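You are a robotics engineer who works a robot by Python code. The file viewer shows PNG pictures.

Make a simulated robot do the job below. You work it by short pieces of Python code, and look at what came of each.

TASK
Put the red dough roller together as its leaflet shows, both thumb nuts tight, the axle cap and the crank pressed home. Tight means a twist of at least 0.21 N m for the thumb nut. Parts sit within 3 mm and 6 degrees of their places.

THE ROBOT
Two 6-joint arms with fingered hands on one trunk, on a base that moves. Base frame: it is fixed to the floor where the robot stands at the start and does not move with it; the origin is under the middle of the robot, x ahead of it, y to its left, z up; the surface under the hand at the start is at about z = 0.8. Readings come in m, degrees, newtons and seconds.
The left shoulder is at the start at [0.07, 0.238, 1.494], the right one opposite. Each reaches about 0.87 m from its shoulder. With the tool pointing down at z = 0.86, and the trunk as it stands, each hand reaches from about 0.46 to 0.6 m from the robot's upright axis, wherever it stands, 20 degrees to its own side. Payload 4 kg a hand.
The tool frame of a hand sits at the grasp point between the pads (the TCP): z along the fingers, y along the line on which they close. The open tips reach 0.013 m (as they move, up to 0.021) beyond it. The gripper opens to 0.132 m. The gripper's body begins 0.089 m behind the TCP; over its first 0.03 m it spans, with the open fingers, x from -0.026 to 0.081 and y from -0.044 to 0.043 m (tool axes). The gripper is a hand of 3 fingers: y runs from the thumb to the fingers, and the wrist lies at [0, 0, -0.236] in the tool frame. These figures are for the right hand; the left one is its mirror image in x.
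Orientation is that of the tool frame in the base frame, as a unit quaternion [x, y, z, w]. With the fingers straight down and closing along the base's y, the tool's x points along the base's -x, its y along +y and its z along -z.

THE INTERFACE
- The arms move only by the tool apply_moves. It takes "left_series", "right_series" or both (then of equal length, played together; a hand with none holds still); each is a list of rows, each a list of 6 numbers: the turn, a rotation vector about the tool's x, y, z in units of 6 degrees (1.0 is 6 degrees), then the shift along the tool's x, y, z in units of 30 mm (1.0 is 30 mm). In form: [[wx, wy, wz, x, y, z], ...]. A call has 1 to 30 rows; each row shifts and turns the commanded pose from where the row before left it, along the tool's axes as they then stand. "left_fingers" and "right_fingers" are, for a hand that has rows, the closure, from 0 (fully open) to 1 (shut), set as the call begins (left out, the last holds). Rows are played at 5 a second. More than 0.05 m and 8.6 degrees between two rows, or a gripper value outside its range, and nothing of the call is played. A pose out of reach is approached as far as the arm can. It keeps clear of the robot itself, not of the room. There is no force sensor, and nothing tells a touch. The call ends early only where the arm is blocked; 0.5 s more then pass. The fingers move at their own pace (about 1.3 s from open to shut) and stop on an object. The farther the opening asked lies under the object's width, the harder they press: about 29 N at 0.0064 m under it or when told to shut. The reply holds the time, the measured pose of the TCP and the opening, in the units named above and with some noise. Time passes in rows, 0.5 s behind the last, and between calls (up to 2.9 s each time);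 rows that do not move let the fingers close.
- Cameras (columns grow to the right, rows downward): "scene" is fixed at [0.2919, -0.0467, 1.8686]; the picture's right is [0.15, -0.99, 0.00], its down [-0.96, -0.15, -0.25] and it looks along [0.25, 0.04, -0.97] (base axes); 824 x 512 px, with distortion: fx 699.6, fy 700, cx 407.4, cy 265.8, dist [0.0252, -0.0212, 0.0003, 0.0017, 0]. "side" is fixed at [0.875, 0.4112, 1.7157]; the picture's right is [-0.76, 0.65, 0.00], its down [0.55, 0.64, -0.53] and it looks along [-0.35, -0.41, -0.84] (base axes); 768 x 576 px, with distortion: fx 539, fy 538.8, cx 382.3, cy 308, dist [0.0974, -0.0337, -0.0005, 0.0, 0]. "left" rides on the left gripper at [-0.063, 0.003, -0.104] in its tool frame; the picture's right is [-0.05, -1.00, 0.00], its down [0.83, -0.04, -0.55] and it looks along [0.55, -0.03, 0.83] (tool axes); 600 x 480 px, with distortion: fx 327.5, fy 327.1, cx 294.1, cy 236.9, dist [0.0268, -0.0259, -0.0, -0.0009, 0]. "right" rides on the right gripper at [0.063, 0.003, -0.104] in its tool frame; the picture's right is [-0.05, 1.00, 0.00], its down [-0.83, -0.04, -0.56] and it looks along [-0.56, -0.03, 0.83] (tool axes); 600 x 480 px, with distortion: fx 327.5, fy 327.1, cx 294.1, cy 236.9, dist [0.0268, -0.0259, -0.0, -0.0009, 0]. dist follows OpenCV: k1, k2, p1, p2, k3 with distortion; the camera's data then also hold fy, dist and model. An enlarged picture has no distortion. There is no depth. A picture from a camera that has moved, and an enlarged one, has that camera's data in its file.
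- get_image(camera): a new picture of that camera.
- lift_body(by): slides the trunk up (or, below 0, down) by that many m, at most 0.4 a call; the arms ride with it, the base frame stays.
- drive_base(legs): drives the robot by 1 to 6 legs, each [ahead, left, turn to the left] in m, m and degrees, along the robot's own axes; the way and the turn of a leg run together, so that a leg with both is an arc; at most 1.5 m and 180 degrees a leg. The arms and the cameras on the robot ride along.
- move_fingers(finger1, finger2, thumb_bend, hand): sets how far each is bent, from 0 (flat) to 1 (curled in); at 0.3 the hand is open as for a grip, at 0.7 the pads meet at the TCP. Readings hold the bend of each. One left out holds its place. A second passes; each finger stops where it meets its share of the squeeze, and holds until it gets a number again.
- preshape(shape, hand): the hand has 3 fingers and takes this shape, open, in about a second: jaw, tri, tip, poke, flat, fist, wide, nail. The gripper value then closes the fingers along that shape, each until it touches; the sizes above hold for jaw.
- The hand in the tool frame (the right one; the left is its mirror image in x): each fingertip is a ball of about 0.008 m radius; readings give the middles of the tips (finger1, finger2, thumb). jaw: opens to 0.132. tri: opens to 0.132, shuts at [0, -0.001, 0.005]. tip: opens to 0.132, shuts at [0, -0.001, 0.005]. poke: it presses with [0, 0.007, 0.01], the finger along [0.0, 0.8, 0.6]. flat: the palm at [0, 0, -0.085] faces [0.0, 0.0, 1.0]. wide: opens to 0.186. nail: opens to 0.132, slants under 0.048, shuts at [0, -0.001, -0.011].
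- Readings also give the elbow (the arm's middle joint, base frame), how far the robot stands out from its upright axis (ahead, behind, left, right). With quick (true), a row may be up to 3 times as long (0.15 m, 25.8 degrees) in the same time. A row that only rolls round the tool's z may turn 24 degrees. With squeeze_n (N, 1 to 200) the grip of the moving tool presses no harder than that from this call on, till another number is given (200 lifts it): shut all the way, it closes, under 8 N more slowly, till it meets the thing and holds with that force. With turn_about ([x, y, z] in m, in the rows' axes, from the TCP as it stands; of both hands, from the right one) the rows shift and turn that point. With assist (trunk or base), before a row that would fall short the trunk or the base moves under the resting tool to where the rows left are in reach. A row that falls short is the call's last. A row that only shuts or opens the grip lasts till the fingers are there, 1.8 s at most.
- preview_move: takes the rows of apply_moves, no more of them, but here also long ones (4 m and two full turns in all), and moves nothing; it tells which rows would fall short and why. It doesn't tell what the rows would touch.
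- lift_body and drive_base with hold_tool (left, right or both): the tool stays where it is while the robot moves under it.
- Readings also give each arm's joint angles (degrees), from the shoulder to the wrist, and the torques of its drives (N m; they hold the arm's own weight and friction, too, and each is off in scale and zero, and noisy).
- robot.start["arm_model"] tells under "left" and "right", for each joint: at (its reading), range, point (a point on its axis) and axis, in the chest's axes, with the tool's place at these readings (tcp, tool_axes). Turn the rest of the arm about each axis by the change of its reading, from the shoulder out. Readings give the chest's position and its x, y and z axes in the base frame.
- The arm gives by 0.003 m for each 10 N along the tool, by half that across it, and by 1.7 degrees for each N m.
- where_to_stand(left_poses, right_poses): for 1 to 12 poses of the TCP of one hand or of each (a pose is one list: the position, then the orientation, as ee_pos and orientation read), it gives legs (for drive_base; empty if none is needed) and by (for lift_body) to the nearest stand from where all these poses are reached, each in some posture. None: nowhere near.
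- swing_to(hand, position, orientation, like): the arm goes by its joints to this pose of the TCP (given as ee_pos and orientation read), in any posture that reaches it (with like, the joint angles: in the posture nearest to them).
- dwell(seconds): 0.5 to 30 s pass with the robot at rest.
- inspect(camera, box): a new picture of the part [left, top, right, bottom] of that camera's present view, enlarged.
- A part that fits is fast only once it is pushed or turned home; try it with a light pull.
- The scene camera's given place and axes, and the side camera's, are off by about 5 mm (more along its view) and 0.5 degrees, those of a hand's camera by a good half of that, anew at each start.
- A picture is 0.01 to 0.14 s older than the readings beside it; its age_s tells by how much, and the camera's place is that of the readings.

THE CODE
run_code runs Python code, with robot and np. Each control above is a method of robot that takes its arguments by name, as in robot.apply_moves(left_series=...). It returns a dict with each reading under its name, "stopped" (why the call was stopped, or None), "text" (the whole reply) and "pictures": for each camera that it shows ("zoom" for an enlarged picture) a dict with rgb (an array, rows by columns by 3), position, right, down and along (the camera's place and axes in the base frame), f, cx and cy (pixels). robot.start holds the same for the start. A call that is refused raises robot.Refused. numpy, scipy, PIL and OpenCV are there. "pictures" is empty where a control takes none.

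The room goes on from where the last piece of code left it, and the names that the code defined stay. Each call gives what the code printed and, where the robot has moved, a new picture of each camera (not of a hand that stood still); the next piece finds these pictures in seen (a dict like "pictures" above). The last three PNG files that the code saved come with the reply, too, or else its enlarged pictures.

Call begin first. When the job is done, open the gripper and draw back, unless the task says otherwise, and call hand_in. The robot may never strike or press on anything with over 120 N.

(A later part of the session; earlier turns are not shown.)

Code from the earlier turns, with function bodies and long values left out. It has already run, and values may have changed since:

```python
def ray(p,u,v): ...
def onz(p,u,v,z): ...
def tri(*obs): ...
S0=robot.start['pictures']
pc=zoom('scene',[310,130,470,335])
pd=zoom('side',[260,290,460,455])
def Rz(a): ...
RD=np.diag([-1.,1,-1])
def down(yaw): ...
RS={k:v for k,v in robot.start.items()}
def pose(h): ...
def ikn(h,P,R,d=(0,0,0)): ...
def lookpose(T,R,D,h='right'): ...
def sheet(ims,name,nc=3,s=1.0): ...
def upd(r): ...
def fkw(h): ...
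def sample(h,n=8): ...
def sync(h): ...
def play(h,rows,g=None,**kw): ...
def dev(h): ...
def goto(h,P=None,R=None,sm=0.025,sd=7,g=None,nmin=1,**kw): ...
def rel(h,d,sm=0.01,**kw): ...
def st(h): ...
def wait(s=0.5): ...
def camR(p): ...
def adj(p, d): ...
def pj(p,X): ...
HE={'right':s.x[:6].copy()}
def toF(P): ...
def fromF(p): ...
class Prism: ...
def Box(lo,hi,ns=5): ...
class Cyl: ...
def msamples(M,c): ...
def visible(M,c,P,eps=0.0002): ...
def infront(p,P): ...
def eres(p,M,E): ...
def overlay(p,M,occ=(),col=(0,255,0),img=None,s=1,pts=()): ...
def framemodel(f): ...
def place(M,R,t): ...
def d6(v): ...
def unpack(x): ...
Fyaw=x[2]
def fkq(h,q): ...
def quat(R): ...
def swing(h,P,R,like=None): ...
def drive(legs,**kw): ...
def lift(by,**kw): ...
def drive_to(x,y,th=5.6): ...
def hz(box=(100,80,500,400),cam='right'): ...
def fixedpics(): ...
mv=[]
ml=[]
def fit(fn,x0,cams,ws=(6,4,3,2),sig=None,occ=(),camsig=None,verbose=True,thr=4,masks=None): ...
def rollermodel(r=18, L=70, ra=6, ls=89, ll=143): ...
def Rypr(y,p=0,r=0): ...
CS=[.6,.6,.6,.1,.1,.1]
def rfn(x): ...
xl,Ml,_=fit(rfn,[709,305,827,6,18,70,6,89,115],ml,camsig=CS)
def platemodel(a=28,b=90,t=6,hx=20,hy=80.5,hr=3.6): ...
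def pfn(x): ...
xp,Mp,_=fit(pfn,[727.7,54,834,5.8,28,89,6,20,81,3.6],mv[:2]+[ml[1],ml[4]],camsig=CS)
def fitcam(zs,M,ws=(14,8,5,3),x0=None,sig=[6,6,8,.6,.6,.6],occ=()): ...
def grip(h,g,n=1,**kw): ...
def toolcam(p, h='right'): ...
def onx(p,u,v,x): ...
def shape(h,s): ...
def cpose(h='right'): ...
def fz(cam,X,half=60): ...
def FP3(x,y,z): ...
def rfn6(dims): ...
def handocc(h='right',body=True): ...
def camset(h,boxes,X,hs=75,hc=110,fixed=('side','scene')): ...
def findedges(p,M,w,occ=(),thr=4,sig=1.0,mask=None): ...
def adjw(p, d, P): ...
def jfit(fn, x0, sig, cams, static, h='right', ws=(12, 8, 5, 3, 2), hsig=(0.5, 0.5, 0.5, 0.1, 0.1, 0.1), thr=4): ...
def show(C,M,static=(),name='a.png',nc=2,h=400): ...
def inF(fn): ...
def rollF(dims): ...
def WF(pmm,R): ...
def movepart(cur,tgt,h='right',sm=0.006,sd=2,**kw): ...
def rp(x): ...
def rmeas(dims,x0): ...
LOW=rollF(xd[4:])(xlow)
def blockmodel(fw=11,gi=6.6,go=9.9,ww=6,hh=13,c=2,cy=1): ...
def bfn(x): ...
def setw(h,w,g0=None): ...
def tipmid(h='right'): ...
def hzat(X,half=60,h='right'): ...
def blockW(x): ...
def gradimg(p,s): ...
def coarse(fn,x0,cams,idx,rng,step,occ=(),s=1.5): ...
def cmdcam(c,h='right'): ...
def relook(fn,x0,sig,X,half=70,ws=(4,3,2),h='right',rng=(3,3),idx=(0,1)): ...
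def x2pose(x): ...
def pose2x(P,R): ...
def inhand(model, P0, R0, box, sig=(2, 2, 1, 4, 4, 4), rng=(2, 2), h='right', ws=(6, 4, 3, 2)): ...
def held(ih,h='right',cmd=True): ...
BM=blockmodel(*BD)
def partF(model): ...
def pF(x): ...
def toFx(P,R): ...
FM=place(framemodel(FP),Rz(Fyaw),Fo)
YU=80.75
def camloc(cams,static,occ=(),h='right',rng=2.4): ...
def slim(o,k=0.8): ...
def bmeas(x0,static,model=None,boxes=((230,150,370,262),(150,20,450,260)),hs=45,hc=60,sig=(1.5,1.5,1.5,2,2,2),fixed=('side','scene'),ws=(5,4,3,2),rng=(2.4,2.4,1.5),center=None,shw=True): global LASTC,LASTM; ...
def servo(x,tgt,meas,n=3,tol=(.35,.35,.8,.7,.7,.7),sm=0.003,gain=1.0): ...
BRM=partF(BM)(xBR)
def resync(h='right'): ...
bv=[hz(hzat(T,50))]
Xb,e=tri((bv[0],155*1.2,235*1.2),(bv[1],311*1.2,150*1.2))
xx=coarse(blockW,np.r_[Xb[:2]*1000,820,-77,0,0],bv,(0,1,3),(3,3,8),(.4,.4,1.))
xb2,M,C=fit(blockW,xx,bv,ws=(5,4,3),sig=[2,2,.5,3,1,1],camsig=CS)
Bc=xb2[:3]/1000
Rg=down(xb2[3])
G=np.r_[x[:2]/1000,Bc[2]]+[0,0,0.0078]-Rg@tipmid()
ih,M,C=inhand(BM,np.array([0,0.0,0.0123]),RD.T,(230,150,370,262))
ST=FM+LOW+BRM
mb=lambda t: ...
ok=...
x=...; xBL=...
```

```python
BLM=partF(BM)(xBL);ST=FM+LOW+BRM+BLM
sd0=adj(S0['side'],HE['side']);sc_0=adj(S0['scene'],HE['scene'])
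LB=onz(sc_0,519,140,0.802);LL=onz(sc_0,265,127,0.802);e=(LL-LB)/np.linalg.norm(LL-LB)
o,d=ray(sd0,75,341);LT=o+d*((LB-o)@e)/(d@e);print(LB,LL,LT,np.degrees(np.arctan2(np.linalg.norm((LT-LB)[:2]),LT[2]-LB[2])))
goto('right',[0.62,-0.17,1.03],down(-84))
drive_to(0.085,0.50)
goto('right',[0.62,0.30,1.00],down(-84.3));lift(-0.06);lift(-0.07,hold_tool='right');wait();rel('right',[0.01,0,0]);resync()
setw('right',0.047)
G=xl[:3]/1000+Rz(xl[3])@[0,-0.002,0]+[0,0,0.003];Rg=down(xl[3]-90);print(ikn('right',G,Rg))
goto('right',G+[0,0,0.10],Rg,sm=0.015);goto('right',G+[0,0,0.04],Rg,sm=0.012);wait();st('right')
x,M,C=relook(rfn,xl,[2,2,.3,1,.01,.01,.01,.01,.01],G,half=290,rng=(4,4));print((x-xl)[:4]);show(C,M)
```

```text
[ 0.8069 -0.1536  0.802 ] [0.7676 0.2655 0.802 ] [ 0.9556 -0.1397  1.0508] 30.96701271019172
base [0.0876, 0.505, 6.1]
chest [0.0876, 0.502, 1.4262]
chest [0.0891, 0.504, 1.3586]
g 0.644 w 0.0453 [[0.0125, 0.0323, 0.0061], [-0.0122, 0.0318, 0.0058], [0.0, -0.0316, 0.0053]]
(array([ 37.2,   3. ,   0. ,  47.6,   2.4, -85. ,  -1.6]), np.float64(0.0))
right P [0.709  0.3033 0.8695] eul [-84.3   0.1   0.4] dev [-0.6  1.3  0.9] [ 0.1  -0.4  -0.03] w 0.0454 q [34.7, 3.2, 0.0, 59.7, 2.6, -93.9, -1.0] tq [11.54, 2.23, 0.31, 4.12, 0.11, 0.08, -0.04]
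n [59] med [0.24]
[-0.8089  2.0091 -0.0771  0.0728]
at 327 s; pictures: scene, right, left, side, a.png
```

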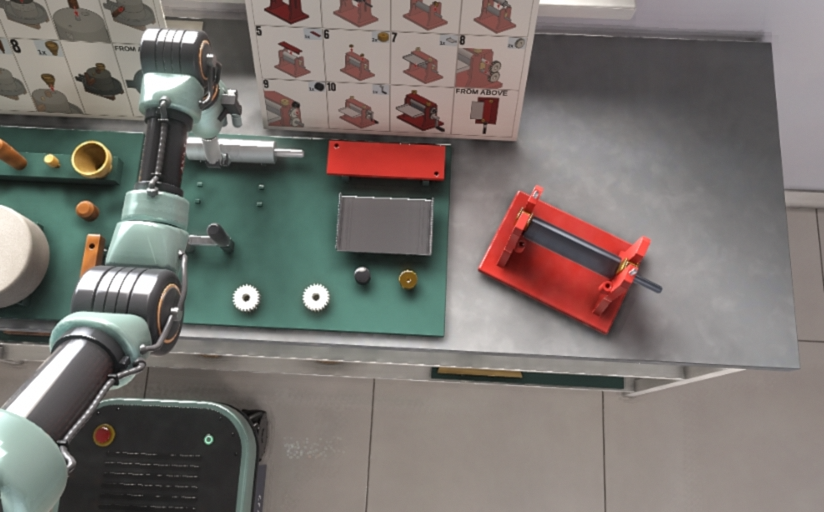

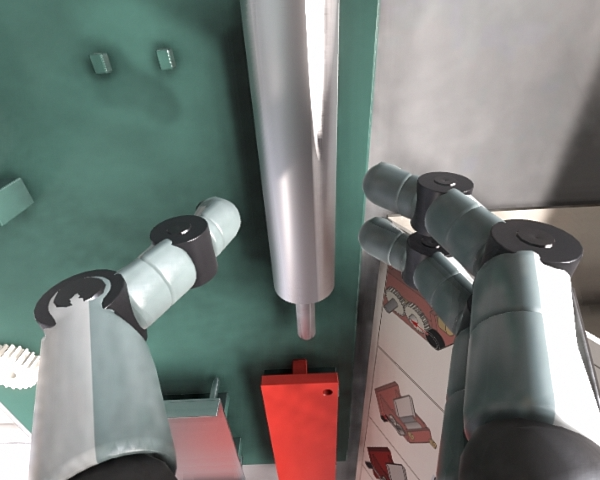

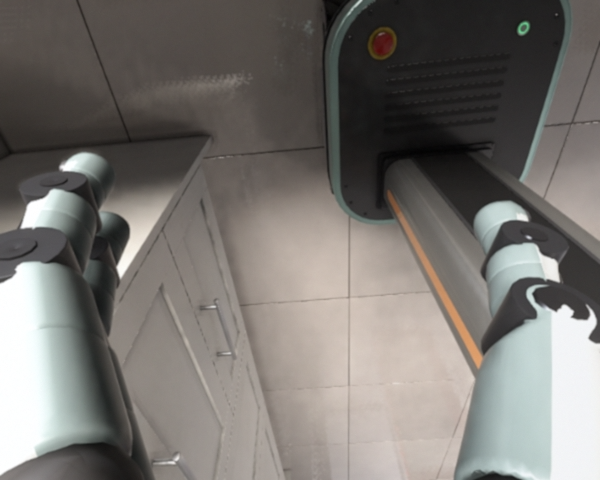

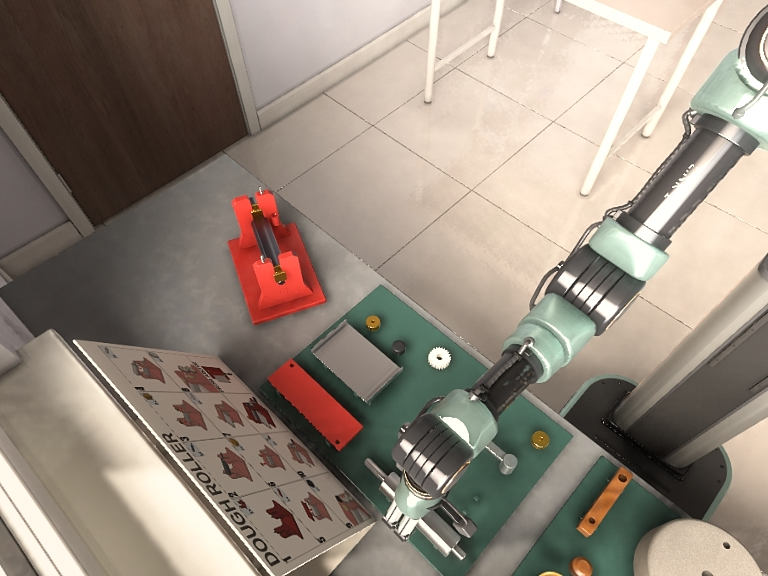

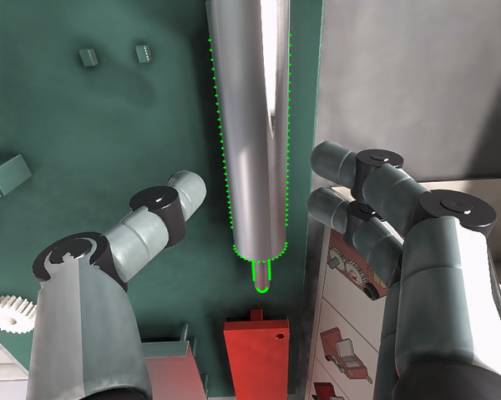

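```python
G=G+[-0.0005,0.0005,-0.0005]
goto('right',G,Rg,sm=0.006);wait()
grip('right',1.0,squeeze_n=30);wait()
rel('right',[0,0,0.03],sm=0.005);wait();st('right')
assert 0.028<RS['right_gripper_width']<0.036
rel('right',[-0.02,0,0.05],sm=0.012);lift(0.125);goto('right',[0.60,0.26,1.03],down(-95),sm=0.015,sd=4)
drive_to(0.09,0.0)
goto('right',FP3(0,-2,205),down(Fyaw-90),sm=0.012,sd=4);wait();resync();goto('right',FP3(0,-2,180),down(Fyaw-90),sm=0.008);wait();st('right')
def rmeas(dims,x0,static):
    x0=np.array(x0,float);cams=camset('right',[(120,0,480,288),(200,240,440,432)],pose('right')[0]);fn=rollF(dims)
    cams=camloc(cams,static,fn(x0));x0=coarse(fn,x0,cams,(0,1,2),(3,4,3),(.5,.5,.5),occ=static)
    x,M,C=jfit(fn,x0,[3,3,3,2,3],cams,static,ws=(6,5,3,2),hsig=(.15,.15,.15,.03,.03,.03));print('roller',x);show(C,M,static);return x
x=rmeas(xl[4:],[1,0,179,0,0],ST)
```

```text
g 1.0 w 0.0294 tips [[0.0121, 0.0244, 0.0048], [-0.0121, 0.0246, 0.0048], [-0.0003, -0.0214, 0.0038]] bend [0.61, 0.61, 0.62]
right P [0.7085 0.3028 0.8585] eul [-84.4   0.1   0.4] dev [-0.6  0.3  0.4] [ 0.1  -0.4  -0.11] w 0.0294 q [34.7, 3.1, 0.0, 57.8, 2.6, -91.9, -1.1] tq [14.0, 2.21, 0.13, 4.96, 0.06, 0.11, -0.07]
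chest [0.0885, 0.5033, 1.4789]
base [0.0917, 0.0016, 6.3]
right P [ 0.6093 -0.2414  0.98  ] eul [-109.1    0.3    0.1] dev [-1.   1.6  0. ] [ 0.29 -0.21 -0.13] w 0.0286 q [13.4, 9.9, 0.0, 89.0, 10.1, -102.1, 25.3] tq [9.74, 4.47, 0.61, 4.73, 0.09, 0.08, -0.06]
camloc [ 0.98  0.22 -0.45 -0.   -0.02  0.03] [33, 60]
n [16, 31, 63, 59] med [0.24, 0.19, 0.24, 0.72] cam [ 0.02  0.   -0.   -0.    0.    0.  ] sd [0.07 0.13 0.17 0.06 0.12]
roller [  0.6187   1.1976 177.92     0.0936   0.4075]
at 349 s; pictures: scene, right, left, side, a.png
```

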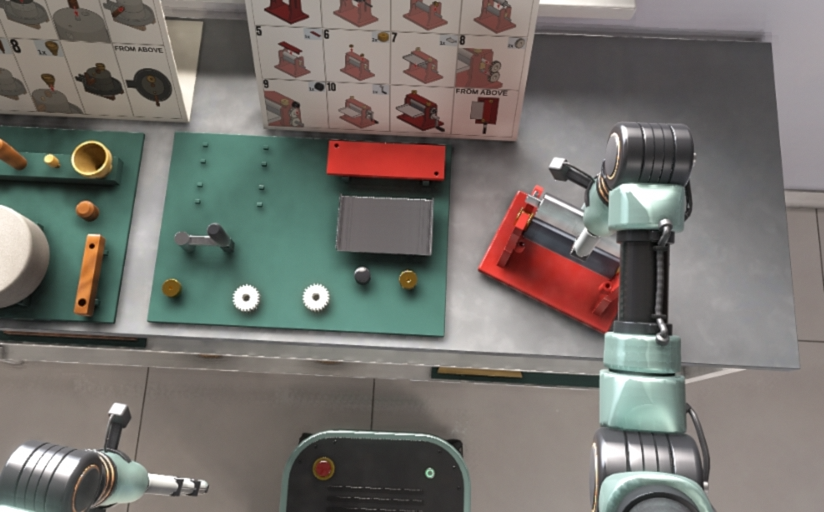

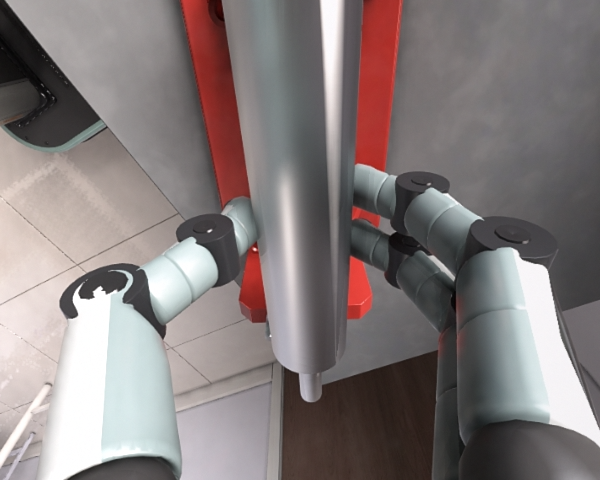

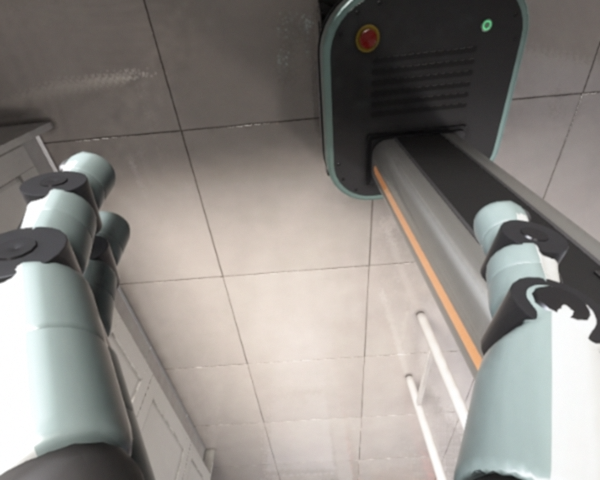

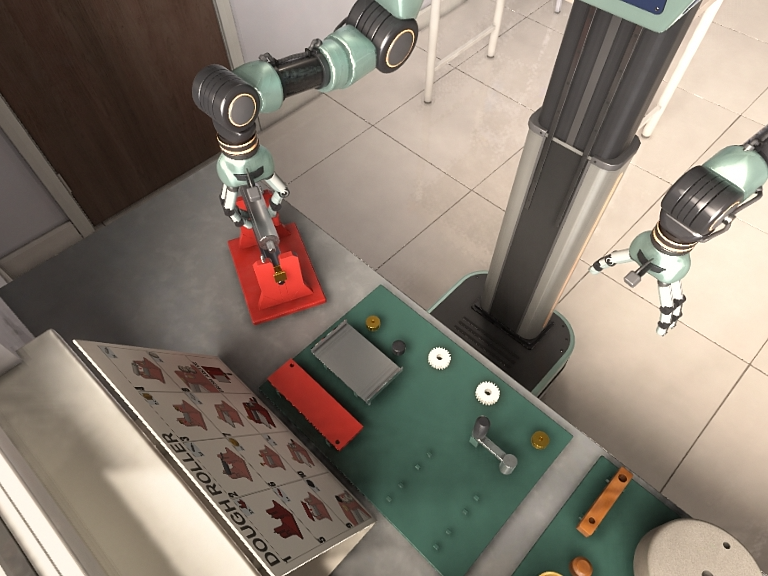

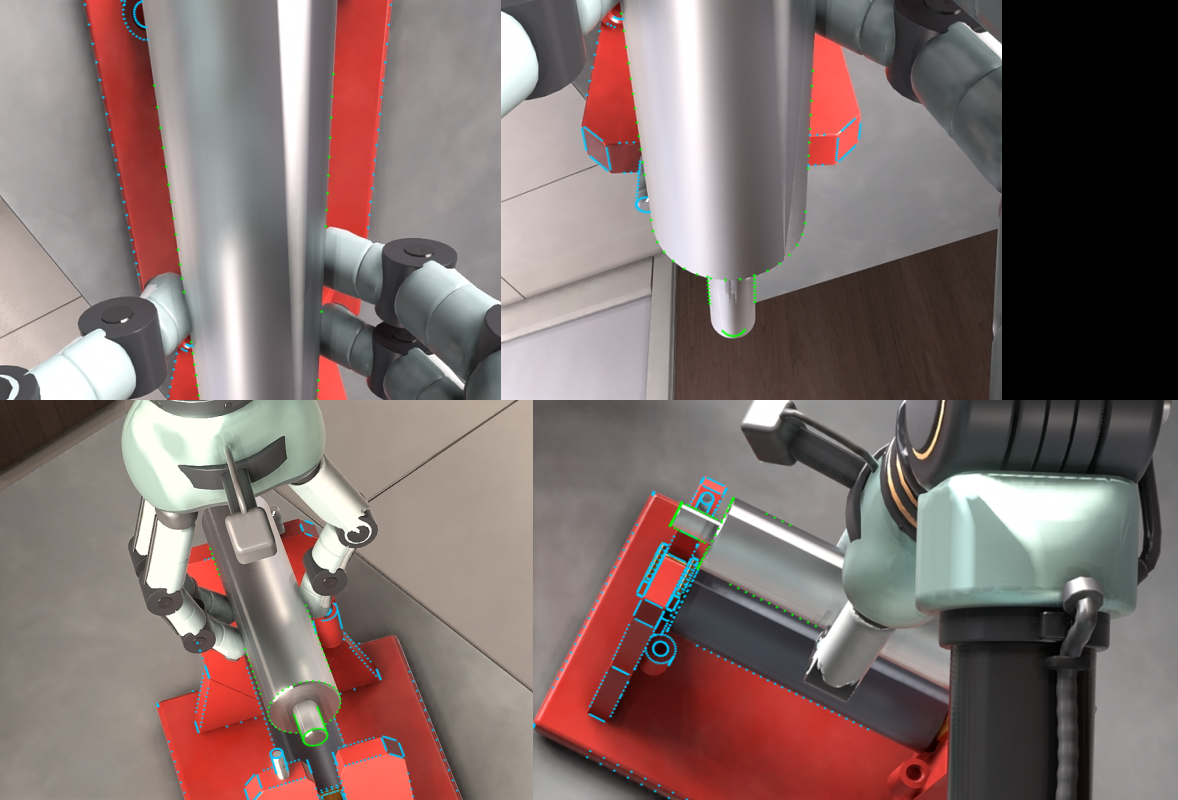

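```python
ok=True
for zt in (153,136):
    movepart(rp(x),rp([0,0,zt,0,0]),sm=0.004);wait();x=rmeas(xl[4:],[0,0,zt,0,0],ST)
    if abs(x[2]-zt)>2 or abs(x[3:]).max()>1.5: ok=False;break
if ok:
    movepart(rp(x),rp([x[0]/2,x[1]*.3,120.8,0,0]),sm=0.003);wait();st('right');x=rmeas(xl[4:],[0,0,121.2,0,0],ST)
    if abs(x[2]-121.2)<1.5:
        grip('right',0.6);wait()
        rel('right',[0,0,0.07],sm=0.01);goto('right',FP3(0,10,235),down(Fyaw-90));wait()
        x=rmeas(xl[4:],x,ST);xup=x.copy()
```

```text
camloc [ 0.4   0.89  0.02  0.02  0.03 -0.  ] [66, 94]
n [16, 32, 59, 59] med [0.13, 0.15, 0.23, 0.43] cam [ 0.    0.02 -0.   -0.    0.    0.  ] sd [0.07 0.13 0.17 0.06 0.12]
roller [  0.397    0.7563 152.9869   0.1178   0.4524]
camloc [ 0.57  0.9   0.59 -0.01  0.05  0.02] [62, 106]
n [16, 33, 49, 52] med [0.21, 0.2, 0.2, 0.25] cam [-0.    0.    0.01 -0.    0.    0.  ] sd [0.07 0.13 0.17 0.06 0.12]
roller [ -0.1535   0.0868 136.5986  -0.1699  -0.3906]
right P [ 0.608  -0.2415  0.9215] eul [-109.4   -0.     0.3] dev [-0.8  3.1 -0.8] [ 0.32 -0.38 -0.35] w 0.0286 q [13.0, 8.6, 0.0, 79.3, 8.3, -92.3, 24.1] tq [8.22, 3.3, 0.2, 4.45, 0.2, 0.16, -0.03]
camloc [ 0.17  1.25 -0.39 -0.01  0.02 -0.01] [42, 115]
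n [17, 34, 38, 54] med [0.24, 0.18, 0.27, 0.32] cam [ 0.    0.02 -0.   -0.    0.    0.  ] sd [0.07 0.13 0.17 0.06 0.13]
roller [  0.0717   0.26   121.8034  -0.1311  -0.1033]
g 0.6 w 0.052 tips [[0.0118, 0.0341, 0.005], [-0.0123, 0.0338, 0.0042], [0.0002, -0.0351, 0.0042]] bend [0.54, 0.54, 0.54]
camloc [ 1.53 -0.    0.2   0.05 -0.03  0.03] [380, 97]
n [95, 34, 53, 58] med [0.26, 0.31, 0.31, 0.22] cam [ 0.02  0.   -0.    0.    0.    0.  ] sd [0.09 0.11 0.32 0.07 0.26]
roller [  0.1865  -0.4372 121.7696  -0.126    0.2677]
at 361 s; pictures: scene, right, side, a.png
```

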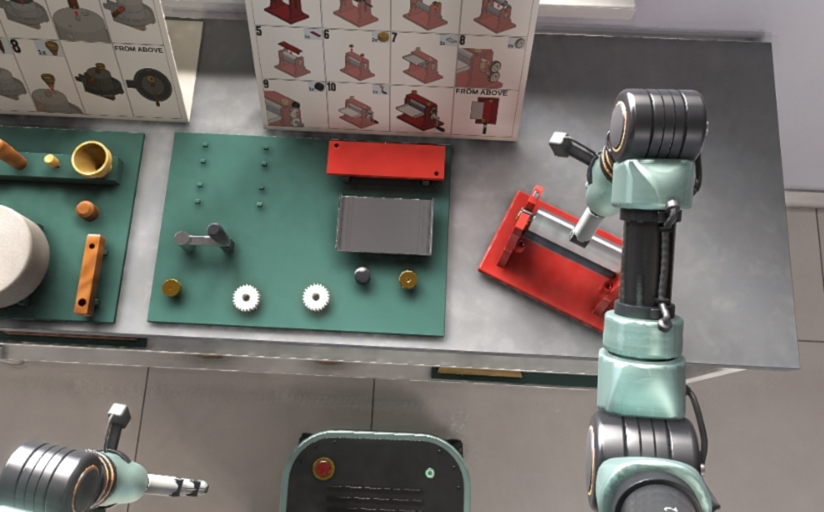

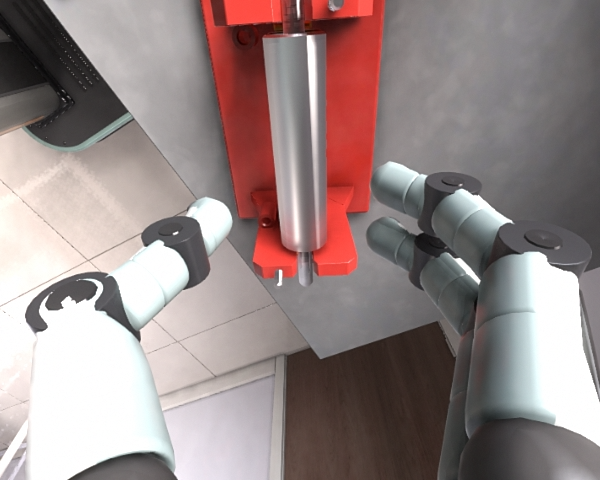

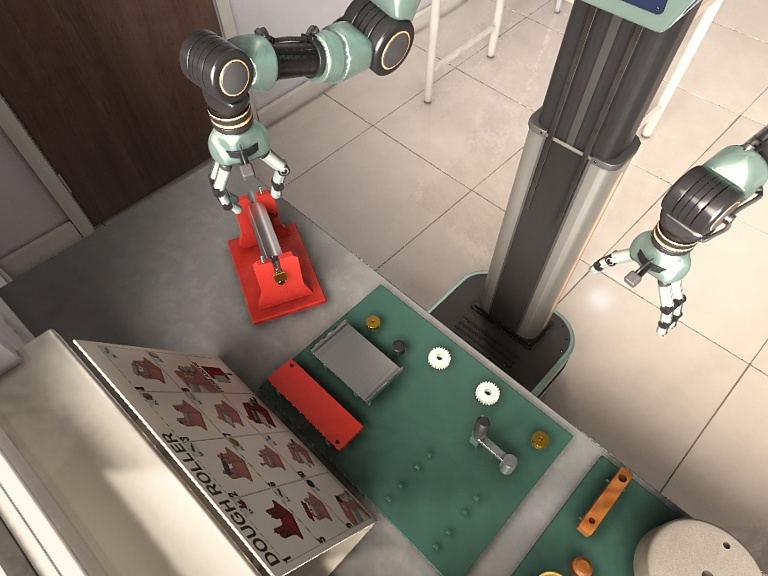

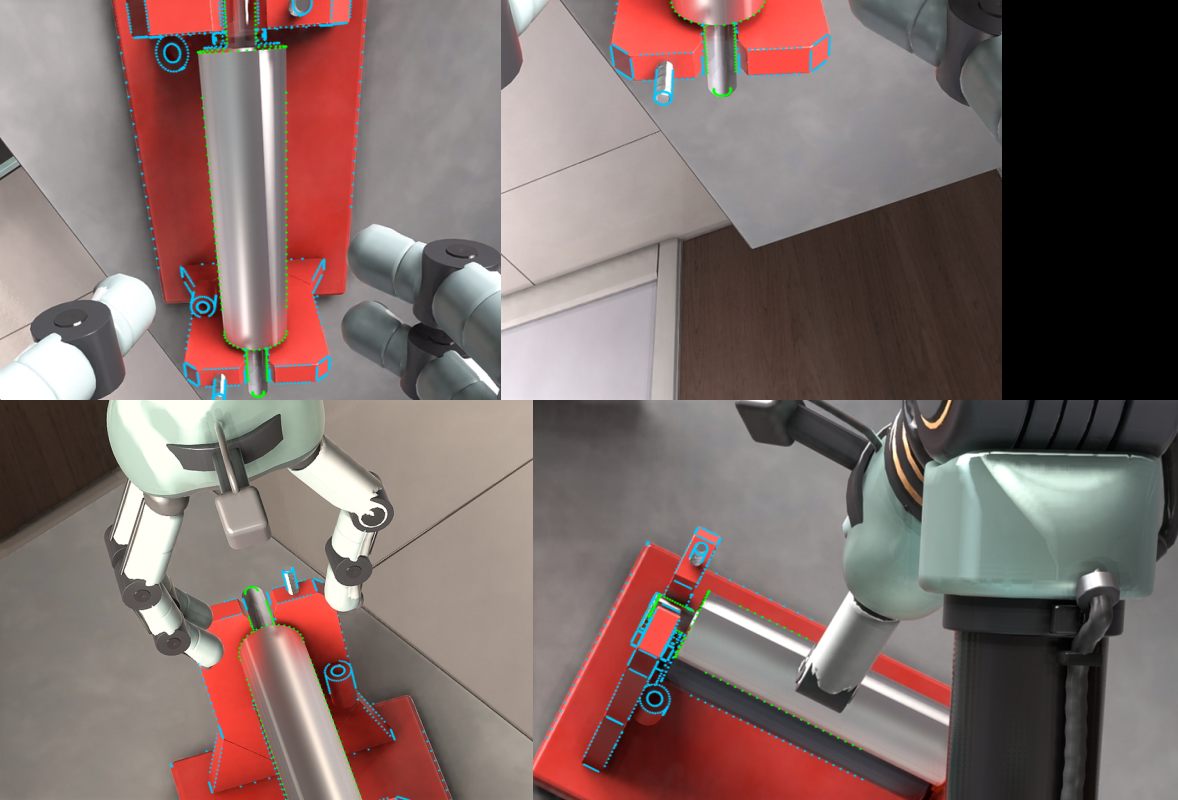

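```python
UP=rollF(xl[4:])(xup);ST=FM+LOW+BRM+BLM+UP
drive_to(0.115,0.27)
Pc=xp[:3]/1000;pv=[]
goto('right',[0.63,0.03,0.97],down(-84));lift(-0.10,hold_tool='right');setw('right',0.067)
for yaw,T,D in [(-84,Pc+[0,0.085,-0.01],0.2),(-10,Pc+[0,0.03,0],0.22)]:
    R=down(yaw);P=lookpose(T,R,D);P[2]=max(P[2],0.895);print(P,ikn('right',P,R));goto('right',P,R);wait();pv.append(hz(hzat(T,150)))
sheet([p['rgb'] for p in pv],'a.png')
```

```text
base [0.1142, 0.272, 6.2]
!! right hand out of reach, approached as far as the arm can: row 1
chest [0.1143, 0.2708, 1.4012]
g 0.492 w 0.0657 [[0.0112, 0.0412, 0.0044], [-0.0116, 0.0411, 0.0051], [0.0003, -0.0425, 0.0037]]
[0.7257 0.1883 0.895 ] (array([ 38.5,  -9.4,   0. ,  48.8,  -7.3, -87.8,   6.4]), np.float64(0.0))
[0.6694 0.0984 0.9116] (array([  22.5,   -0.7,    0. ,   78.2,   -0.7, -100.9,  -73.6]), np.float64(0.0))
at 376 s; pictures: scene, right, left, side, a.png
```

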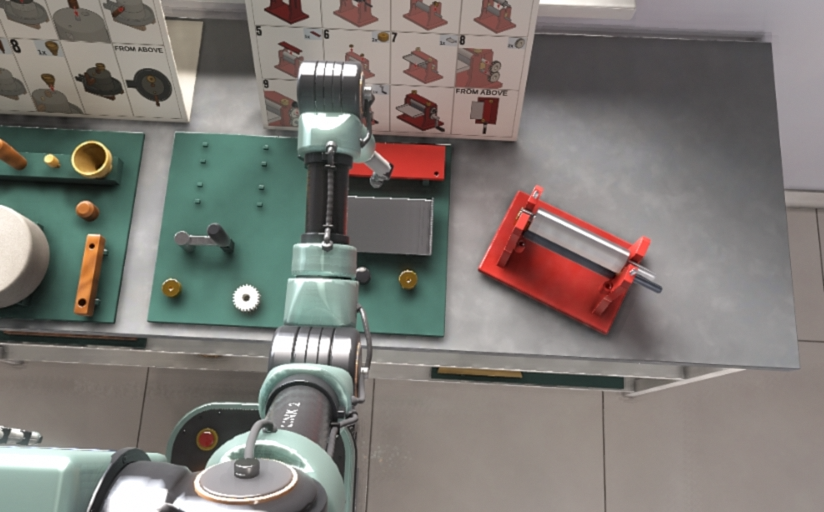

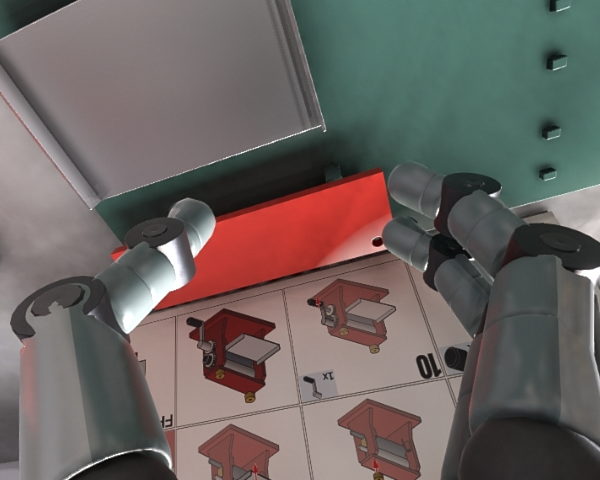

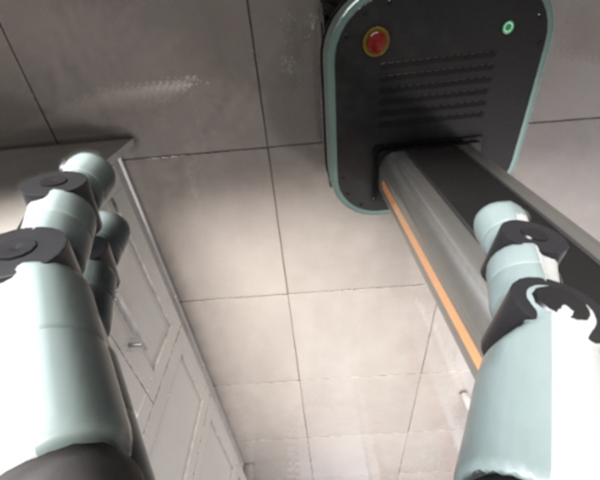

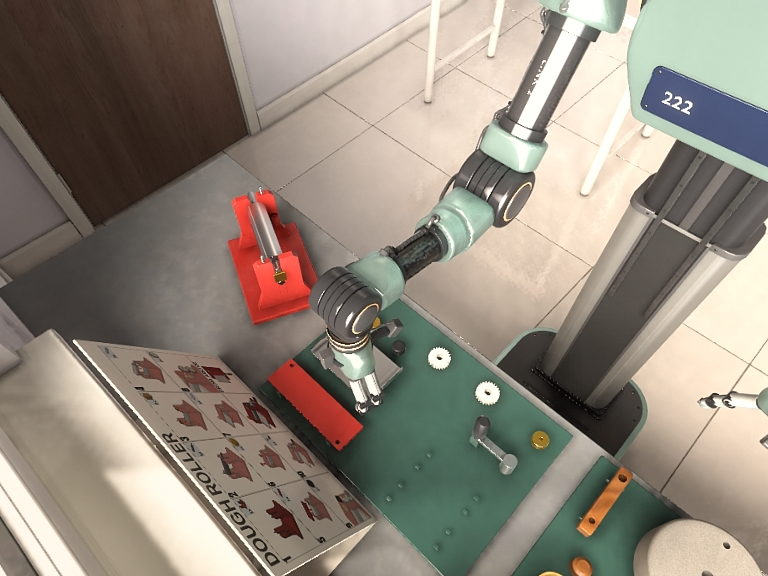

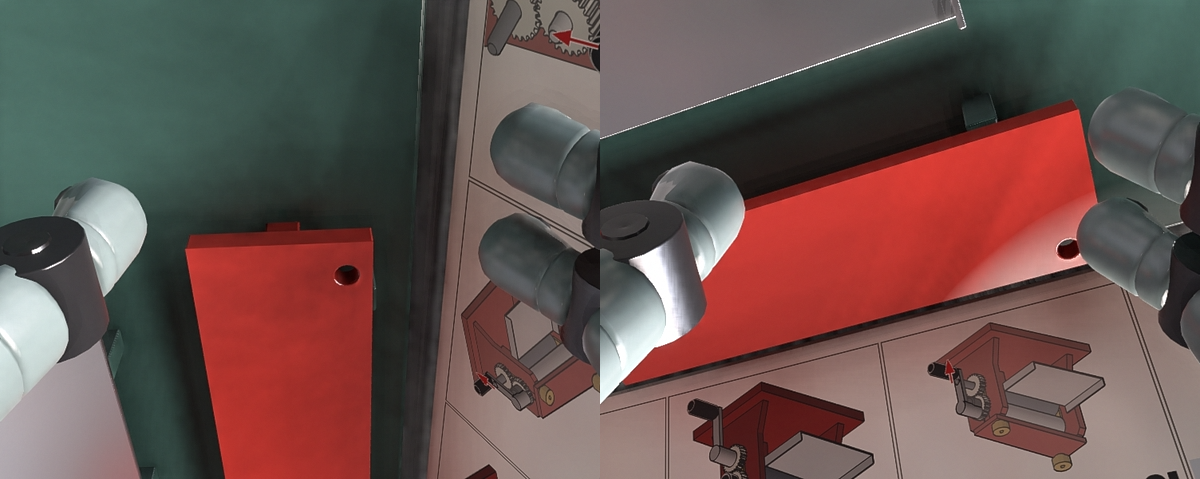

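```python
def platemodel(a=28,b=90,t=6,hx=20,hy=80.5,hr=3.6,tw=5.5,tl=20,ty=5.5):
    k=1e-3
    return [Box([-a*k,-b*k,-t*k],[a*k,b*k,0],ns=16)]+[Cyl([s*hx*k,s*hy*k,-t*k],[s*hx*k,s*hy*k,0],hr*k,rims=(1,),sil=False,solid=False,nr=16) for s in (1,-1)]+[Box([-tw*k,(s*hy-ty)*k,-(t+tl)*k],[tw*k,(s*hy+ty)*k,-t*k],ns=3) for s in (1,-1)]
def pfn(x): return place(platemodel(*x[4:12]),Rz(x[3]),x[:3]/1000)
for c in pv: pass
xp0=np.r_[xp[:6],8,xp[7:10],5.5,18]
xp,Mp,C=fit(pfn,xp0,pv+[mv[1],ml[1],adj(pd,HE['side']),adj(pc,HE['scene'])],camsig=CS,ws=(5,4,3,2),sig=[1,1,1,1,1,1,2,.5,.5,.5,1,3]);print(xp)
show(C[:2],Mp,name='b.png')
Rg=down(xp[3]-90);G=xp[:3]/1000+[0,0,-xp[6]/2000]-Rg@tipmid()
goto('right',[0.68,0.06,0.92],Rg);wait();resync();goto('right',G+[0,0,0.03],Rg,sm=0.012);wait();st('right');print(ikn('right',G,Rg))
x,M,C=relook(pfn,xp,[2,2,.3,1]+[.01]*8,G,half=290,rng=(4,4));print((x-xp)[:4]);show(C,M)
```

```text
n [105, 87, 176, 126, 175, 161] med [0.22, 0.22, 0.24, 0.24, 0.24, 0.24]
[728.1738  53.8826 833.3006   5.6762  27.9262  92.8413   7.9456  19.9611  80.925    3.6132   5.4105  16.3049]
right P [0.7281 0.0549 0.8638] eul [-84.6  -0.    0.2] dev [-0.8  1.   0.2] [ 0.01 -0.16 -0.32] w 0.0658 q [34.0, 4.9, 0.0, 52.0, 4.1, -85.9, -1.9] tq [11.55, 3.07, 0.56, 4.25, 0.11, 0.06, 0.03]
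(array([ 37.9,   4.4,   0. ,  39.2,   3.5, -77.3,  -2.9]), np.float64(0.0))
n [65] med [0.24]
[-0.9237  0.8776 -0.1208  0.3586]
at 382 s; pictures: scene, right, side, b.png, a.png
```

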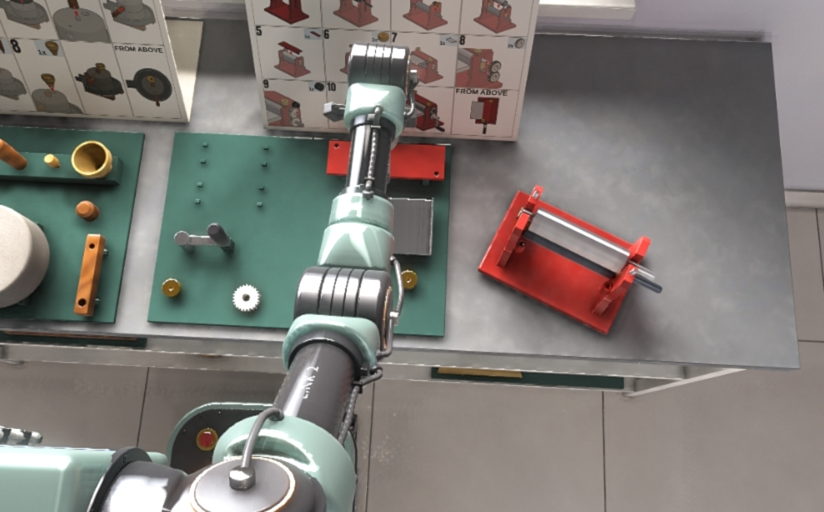

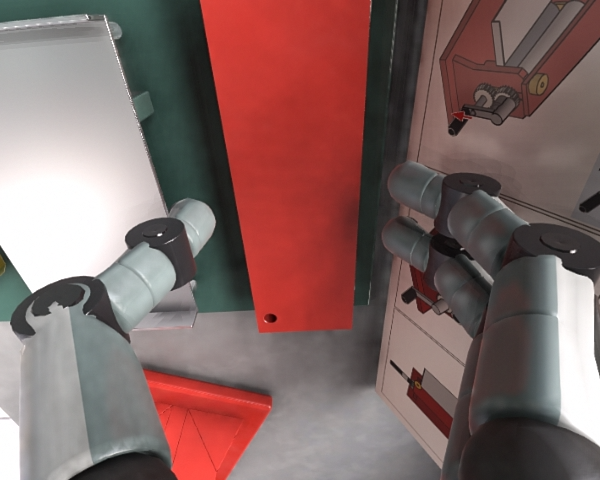

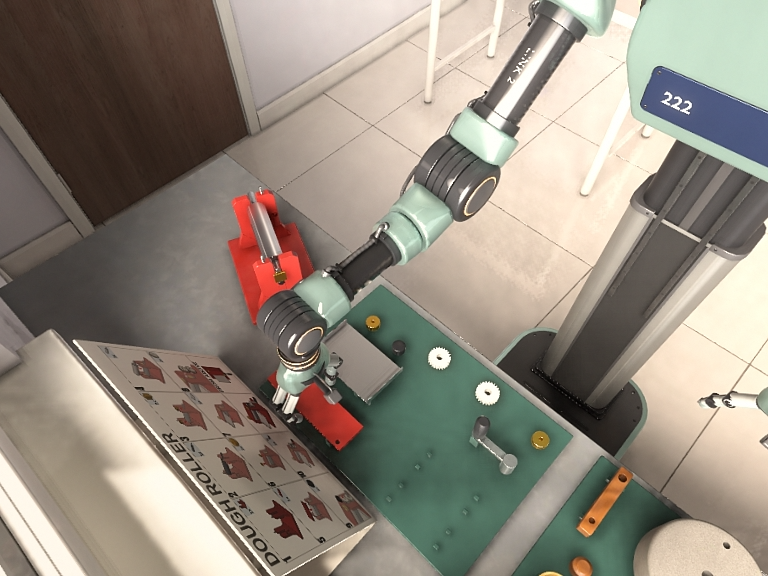

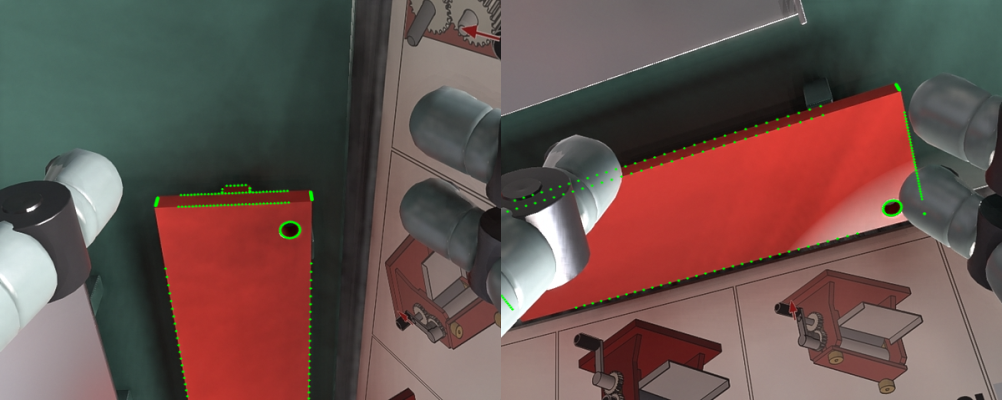

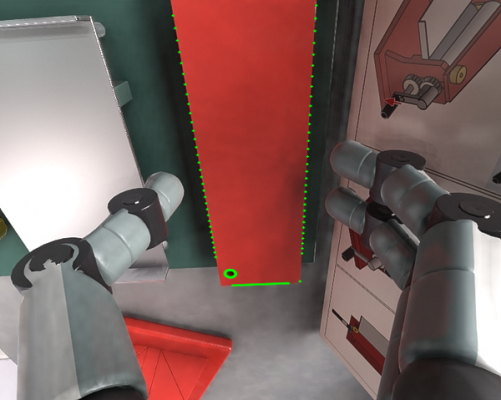

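```python
PD=xp[4:12].copy();PM=platemodel(*PD)
G=G+np.r_[(x-xp)[:2]/1000,-0.0005]
goto('right',G,Rg,sm=0.006);wait();st('right')
grip('right',1.0,squeeze_n=18);wait()
rel('right',[0,0,0.03],sm=0.005);wait();st('right');print(RS['right_fingertips'])
ih,M,C=inhand(PM,np.array([0,0.0,0.0]),RD.T@Rz(90),(60,0,560,400),sig=(2,2,2,4,4,4),ws=(10,6,4,3,2));show(C,M,name='b.png')
```

```text
right P [0.7284 0.056  0.8336] eul [-84.6  -0.    0.2] dev [0.5 1.2 0.5] [ 0.01 -0.16 -0.32] w 0.0658 q [36.0, 4.5, 0.0, 43.1, 3.7, -79.0, -2.3] tq [11.67, 2.51, 0.58, 4.22, 0.09, 0.07, -0.06]
g 1.0 w 0.0503 tips [[0.0126, 0.0328, 0.0058], [-0.0121, 0.0335, 0.0048], [-0.0006, -0.035, 0.004]] bend [0.55, 0.55, 0.54]
right P [0.7274 0.0555 0.865 ] eul [-84.6  -0.1   0.1] dev [-0.5  0.7  1.9] [-0.08 -0.08 -0.25] w 0.0502 q [33.9, 4.8, 0.0, 52.1, 4.0, -86.0, -1.9] tq [12.9, 2.1, 0.45, 4.52, 0.08, 0.12, -0.06]
[[0.0126, 0.0328, 0.0058], [-0.0121, 0.0335, 0.0048], [-0.0006, -0.035, 0.004]]
n [60] med [0.2]
in hand [-0.6951 -1.2381  0.4412 -0.348   0.2399 -0.356 ]
at 388 s; pictures: scene, right, side, b.png
```

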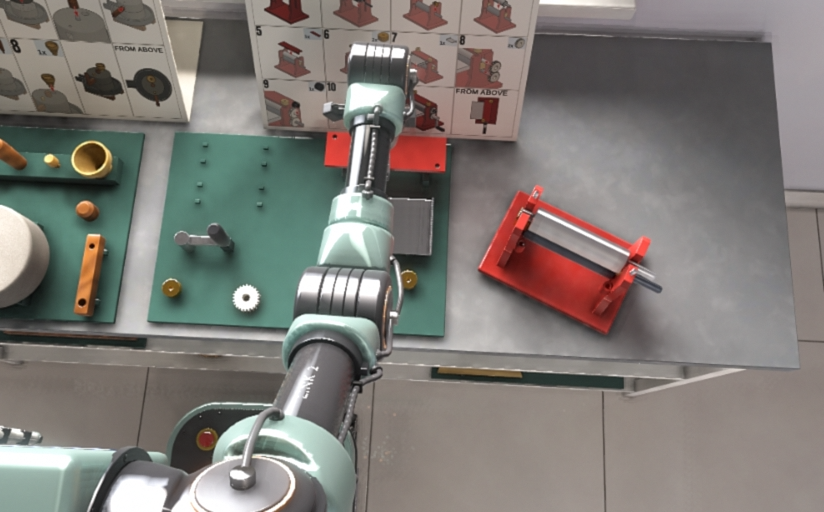

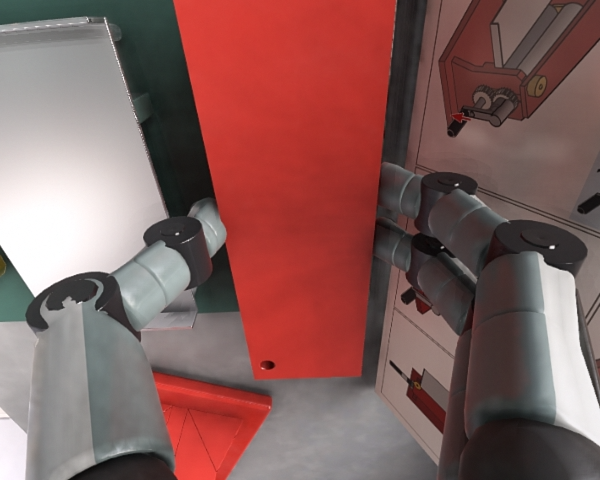

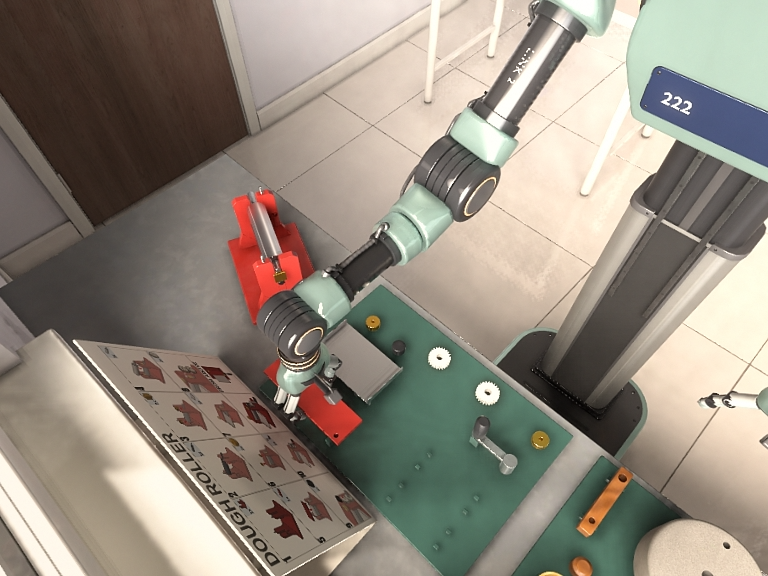

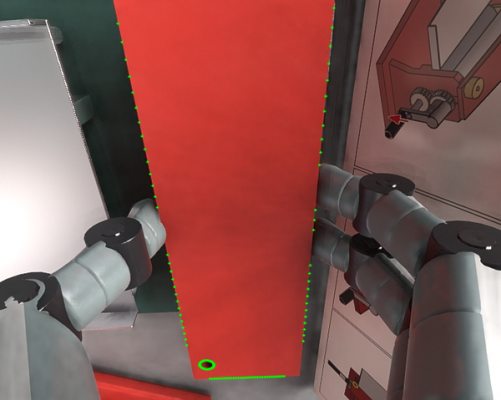

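```python
rel('right',[-0.04,0,0.06],sm=0.012);lift(0.085);goto('right',[0.63,0.03,1.03],down(-95),sm=0.015,sd=4)
drive_to(0.10,-0.04)
movepart(held(ih),WF([0,0,215],np.eye(3)),sm=0.012,sd=4);wait();resync();movepart(held(ih),WF([0,0,180],np.eye(3)));wait();st('right')
mp=lambda t,shw=True: bmeas(t,ST,PM,boxes=((200,260,420,436),(100,0,500,320)),hs=65,hc=100,sig=(2,2,2,1,2,2),rng=(3,3,2),shw=shw)
x=mp([0,0,180,0,0,0])
```

```text
chest [0.1147, 0.271, 1.4843]
base [0.1019, -0.0465, 6.4]
right P [ 0.6118 -0.2403  0.9806] eul [-109.5   -0.3   -0.2] dev [-0.6  0.6  0.2] [-0.09 -0.13 -0.19] w 0.0502 q [13.2, 2.1, 0.0, 89.2, 1.9, -102.7, 26.0] tq [8.66, 1.64, 0.18, 4.71, 0.11, 0.11, -0.04]
camloc [-0.4   0.37 -0.37  0.03  0.05  0.01] [7, 15]
n [44, 25, 141, 98] med [0.29, 0.28, 0.24, 0.3] cam [ 0.06 -0.03 -0.02 -0.    0.   -0.  ] sd [0.07 0.08 0.13 0.05 0.28 0.07]
part [  1.05   1.   181.    -0.31   0.14  -0.04]
at 402 s; pictures: scene, right, left, side, a.png
```

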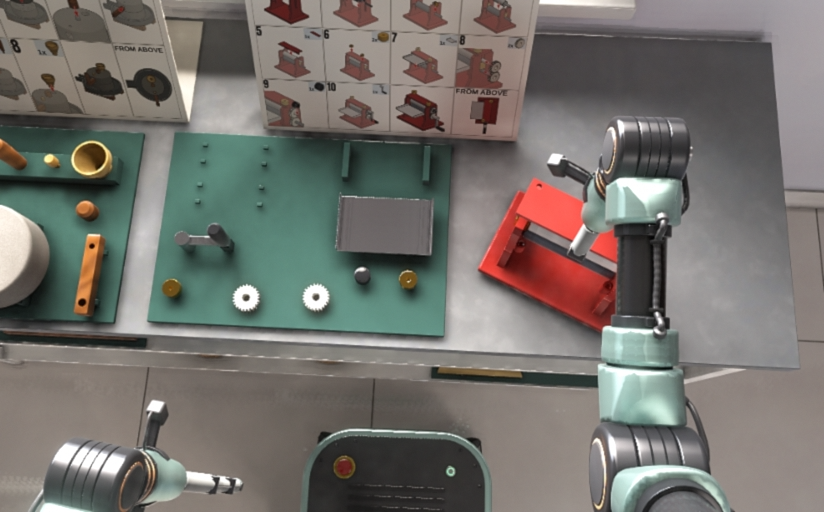

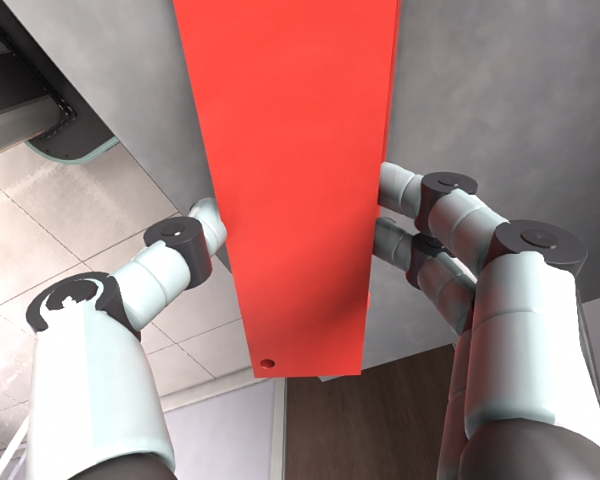

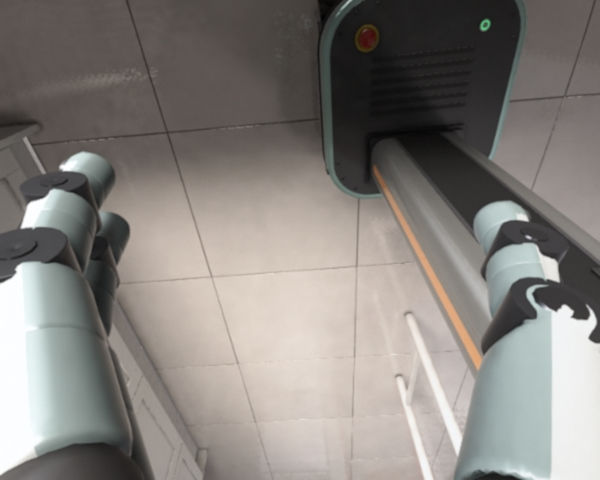

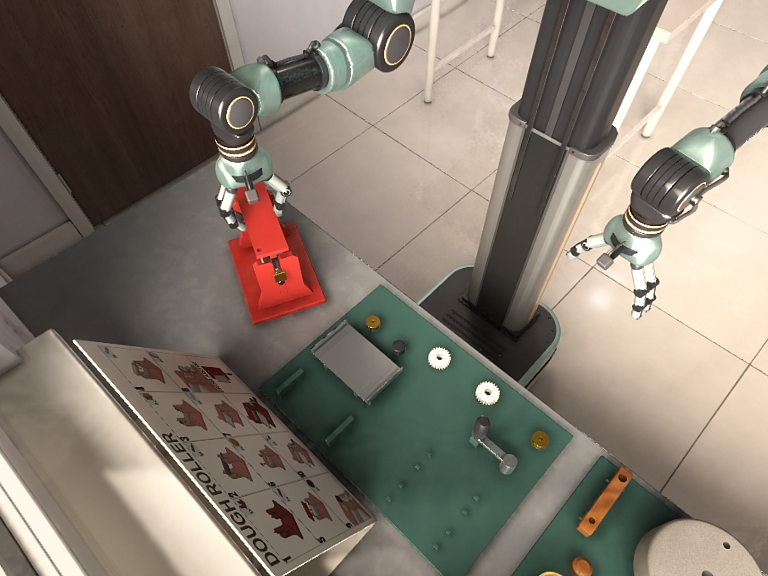

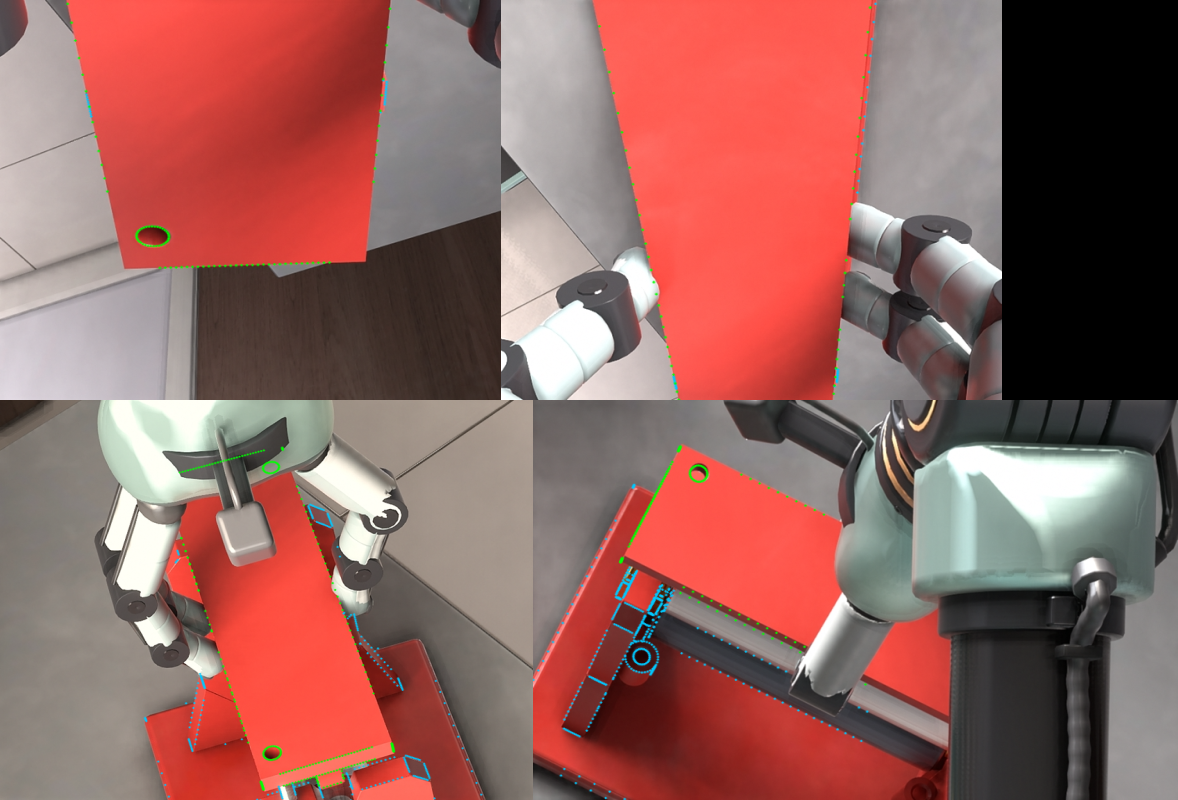

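```python
x=servo(x,[0,0,174.5,0,0,0],lambda t: mp(t,False),n=3,tol=(.4,.4,1,.2,1,.5),gain=.6)
t=x.copy();t[2]=165;t[:2]*=.5;movepart(pF(x),pF(t),sm=0.002);wait();st('right');x=mp([0,0,165,0,0,0])
```

```text
camloc [ 0.35 -0.53  0.78 -0.04  0.01  0.02] [19, 19]
n [25, 25, 135, 99] med [0.47, 0.21, 0.27, 0.26] cam [ 0.05 -0.02  0.05 -0.    0.   -0.  ] sd [0.07 0.08 0.16 0.05 0.41 0.11]
part [  0.21  -0.05 174.    -0.02   0.64   0.26]
right P [ 0.6105 -0.2411  0.9647] eul [-109.2   -0.1   -0.3] dev [-0.5  0.3 -0.2] [ 0.18  0.06 -0.18] w 0.0502 q [12.5, 2.4, 0.0, 87.1, 2.5, -99.9, 25.7] tq [8.43, 1.71, 0.3, 4.57, 0.11, 0.11, -0.04]
camloc [-0.17  0.41  0.56 -0.01  0.02 -0.03] [30, 18]
n [44, 25, 138, 100] med [0.3, 0.25, 0.27, 0.48] cam [ 0.04  0.    0.04 -0.    0.   -0.01] sd [0.07 0.08 0.12 0.05 0.28 0.07]
part [  0.14  -0.15 164.84   0.04   0.18   0.49]
at 406 s; pictures: scene, right, side, a.png
```

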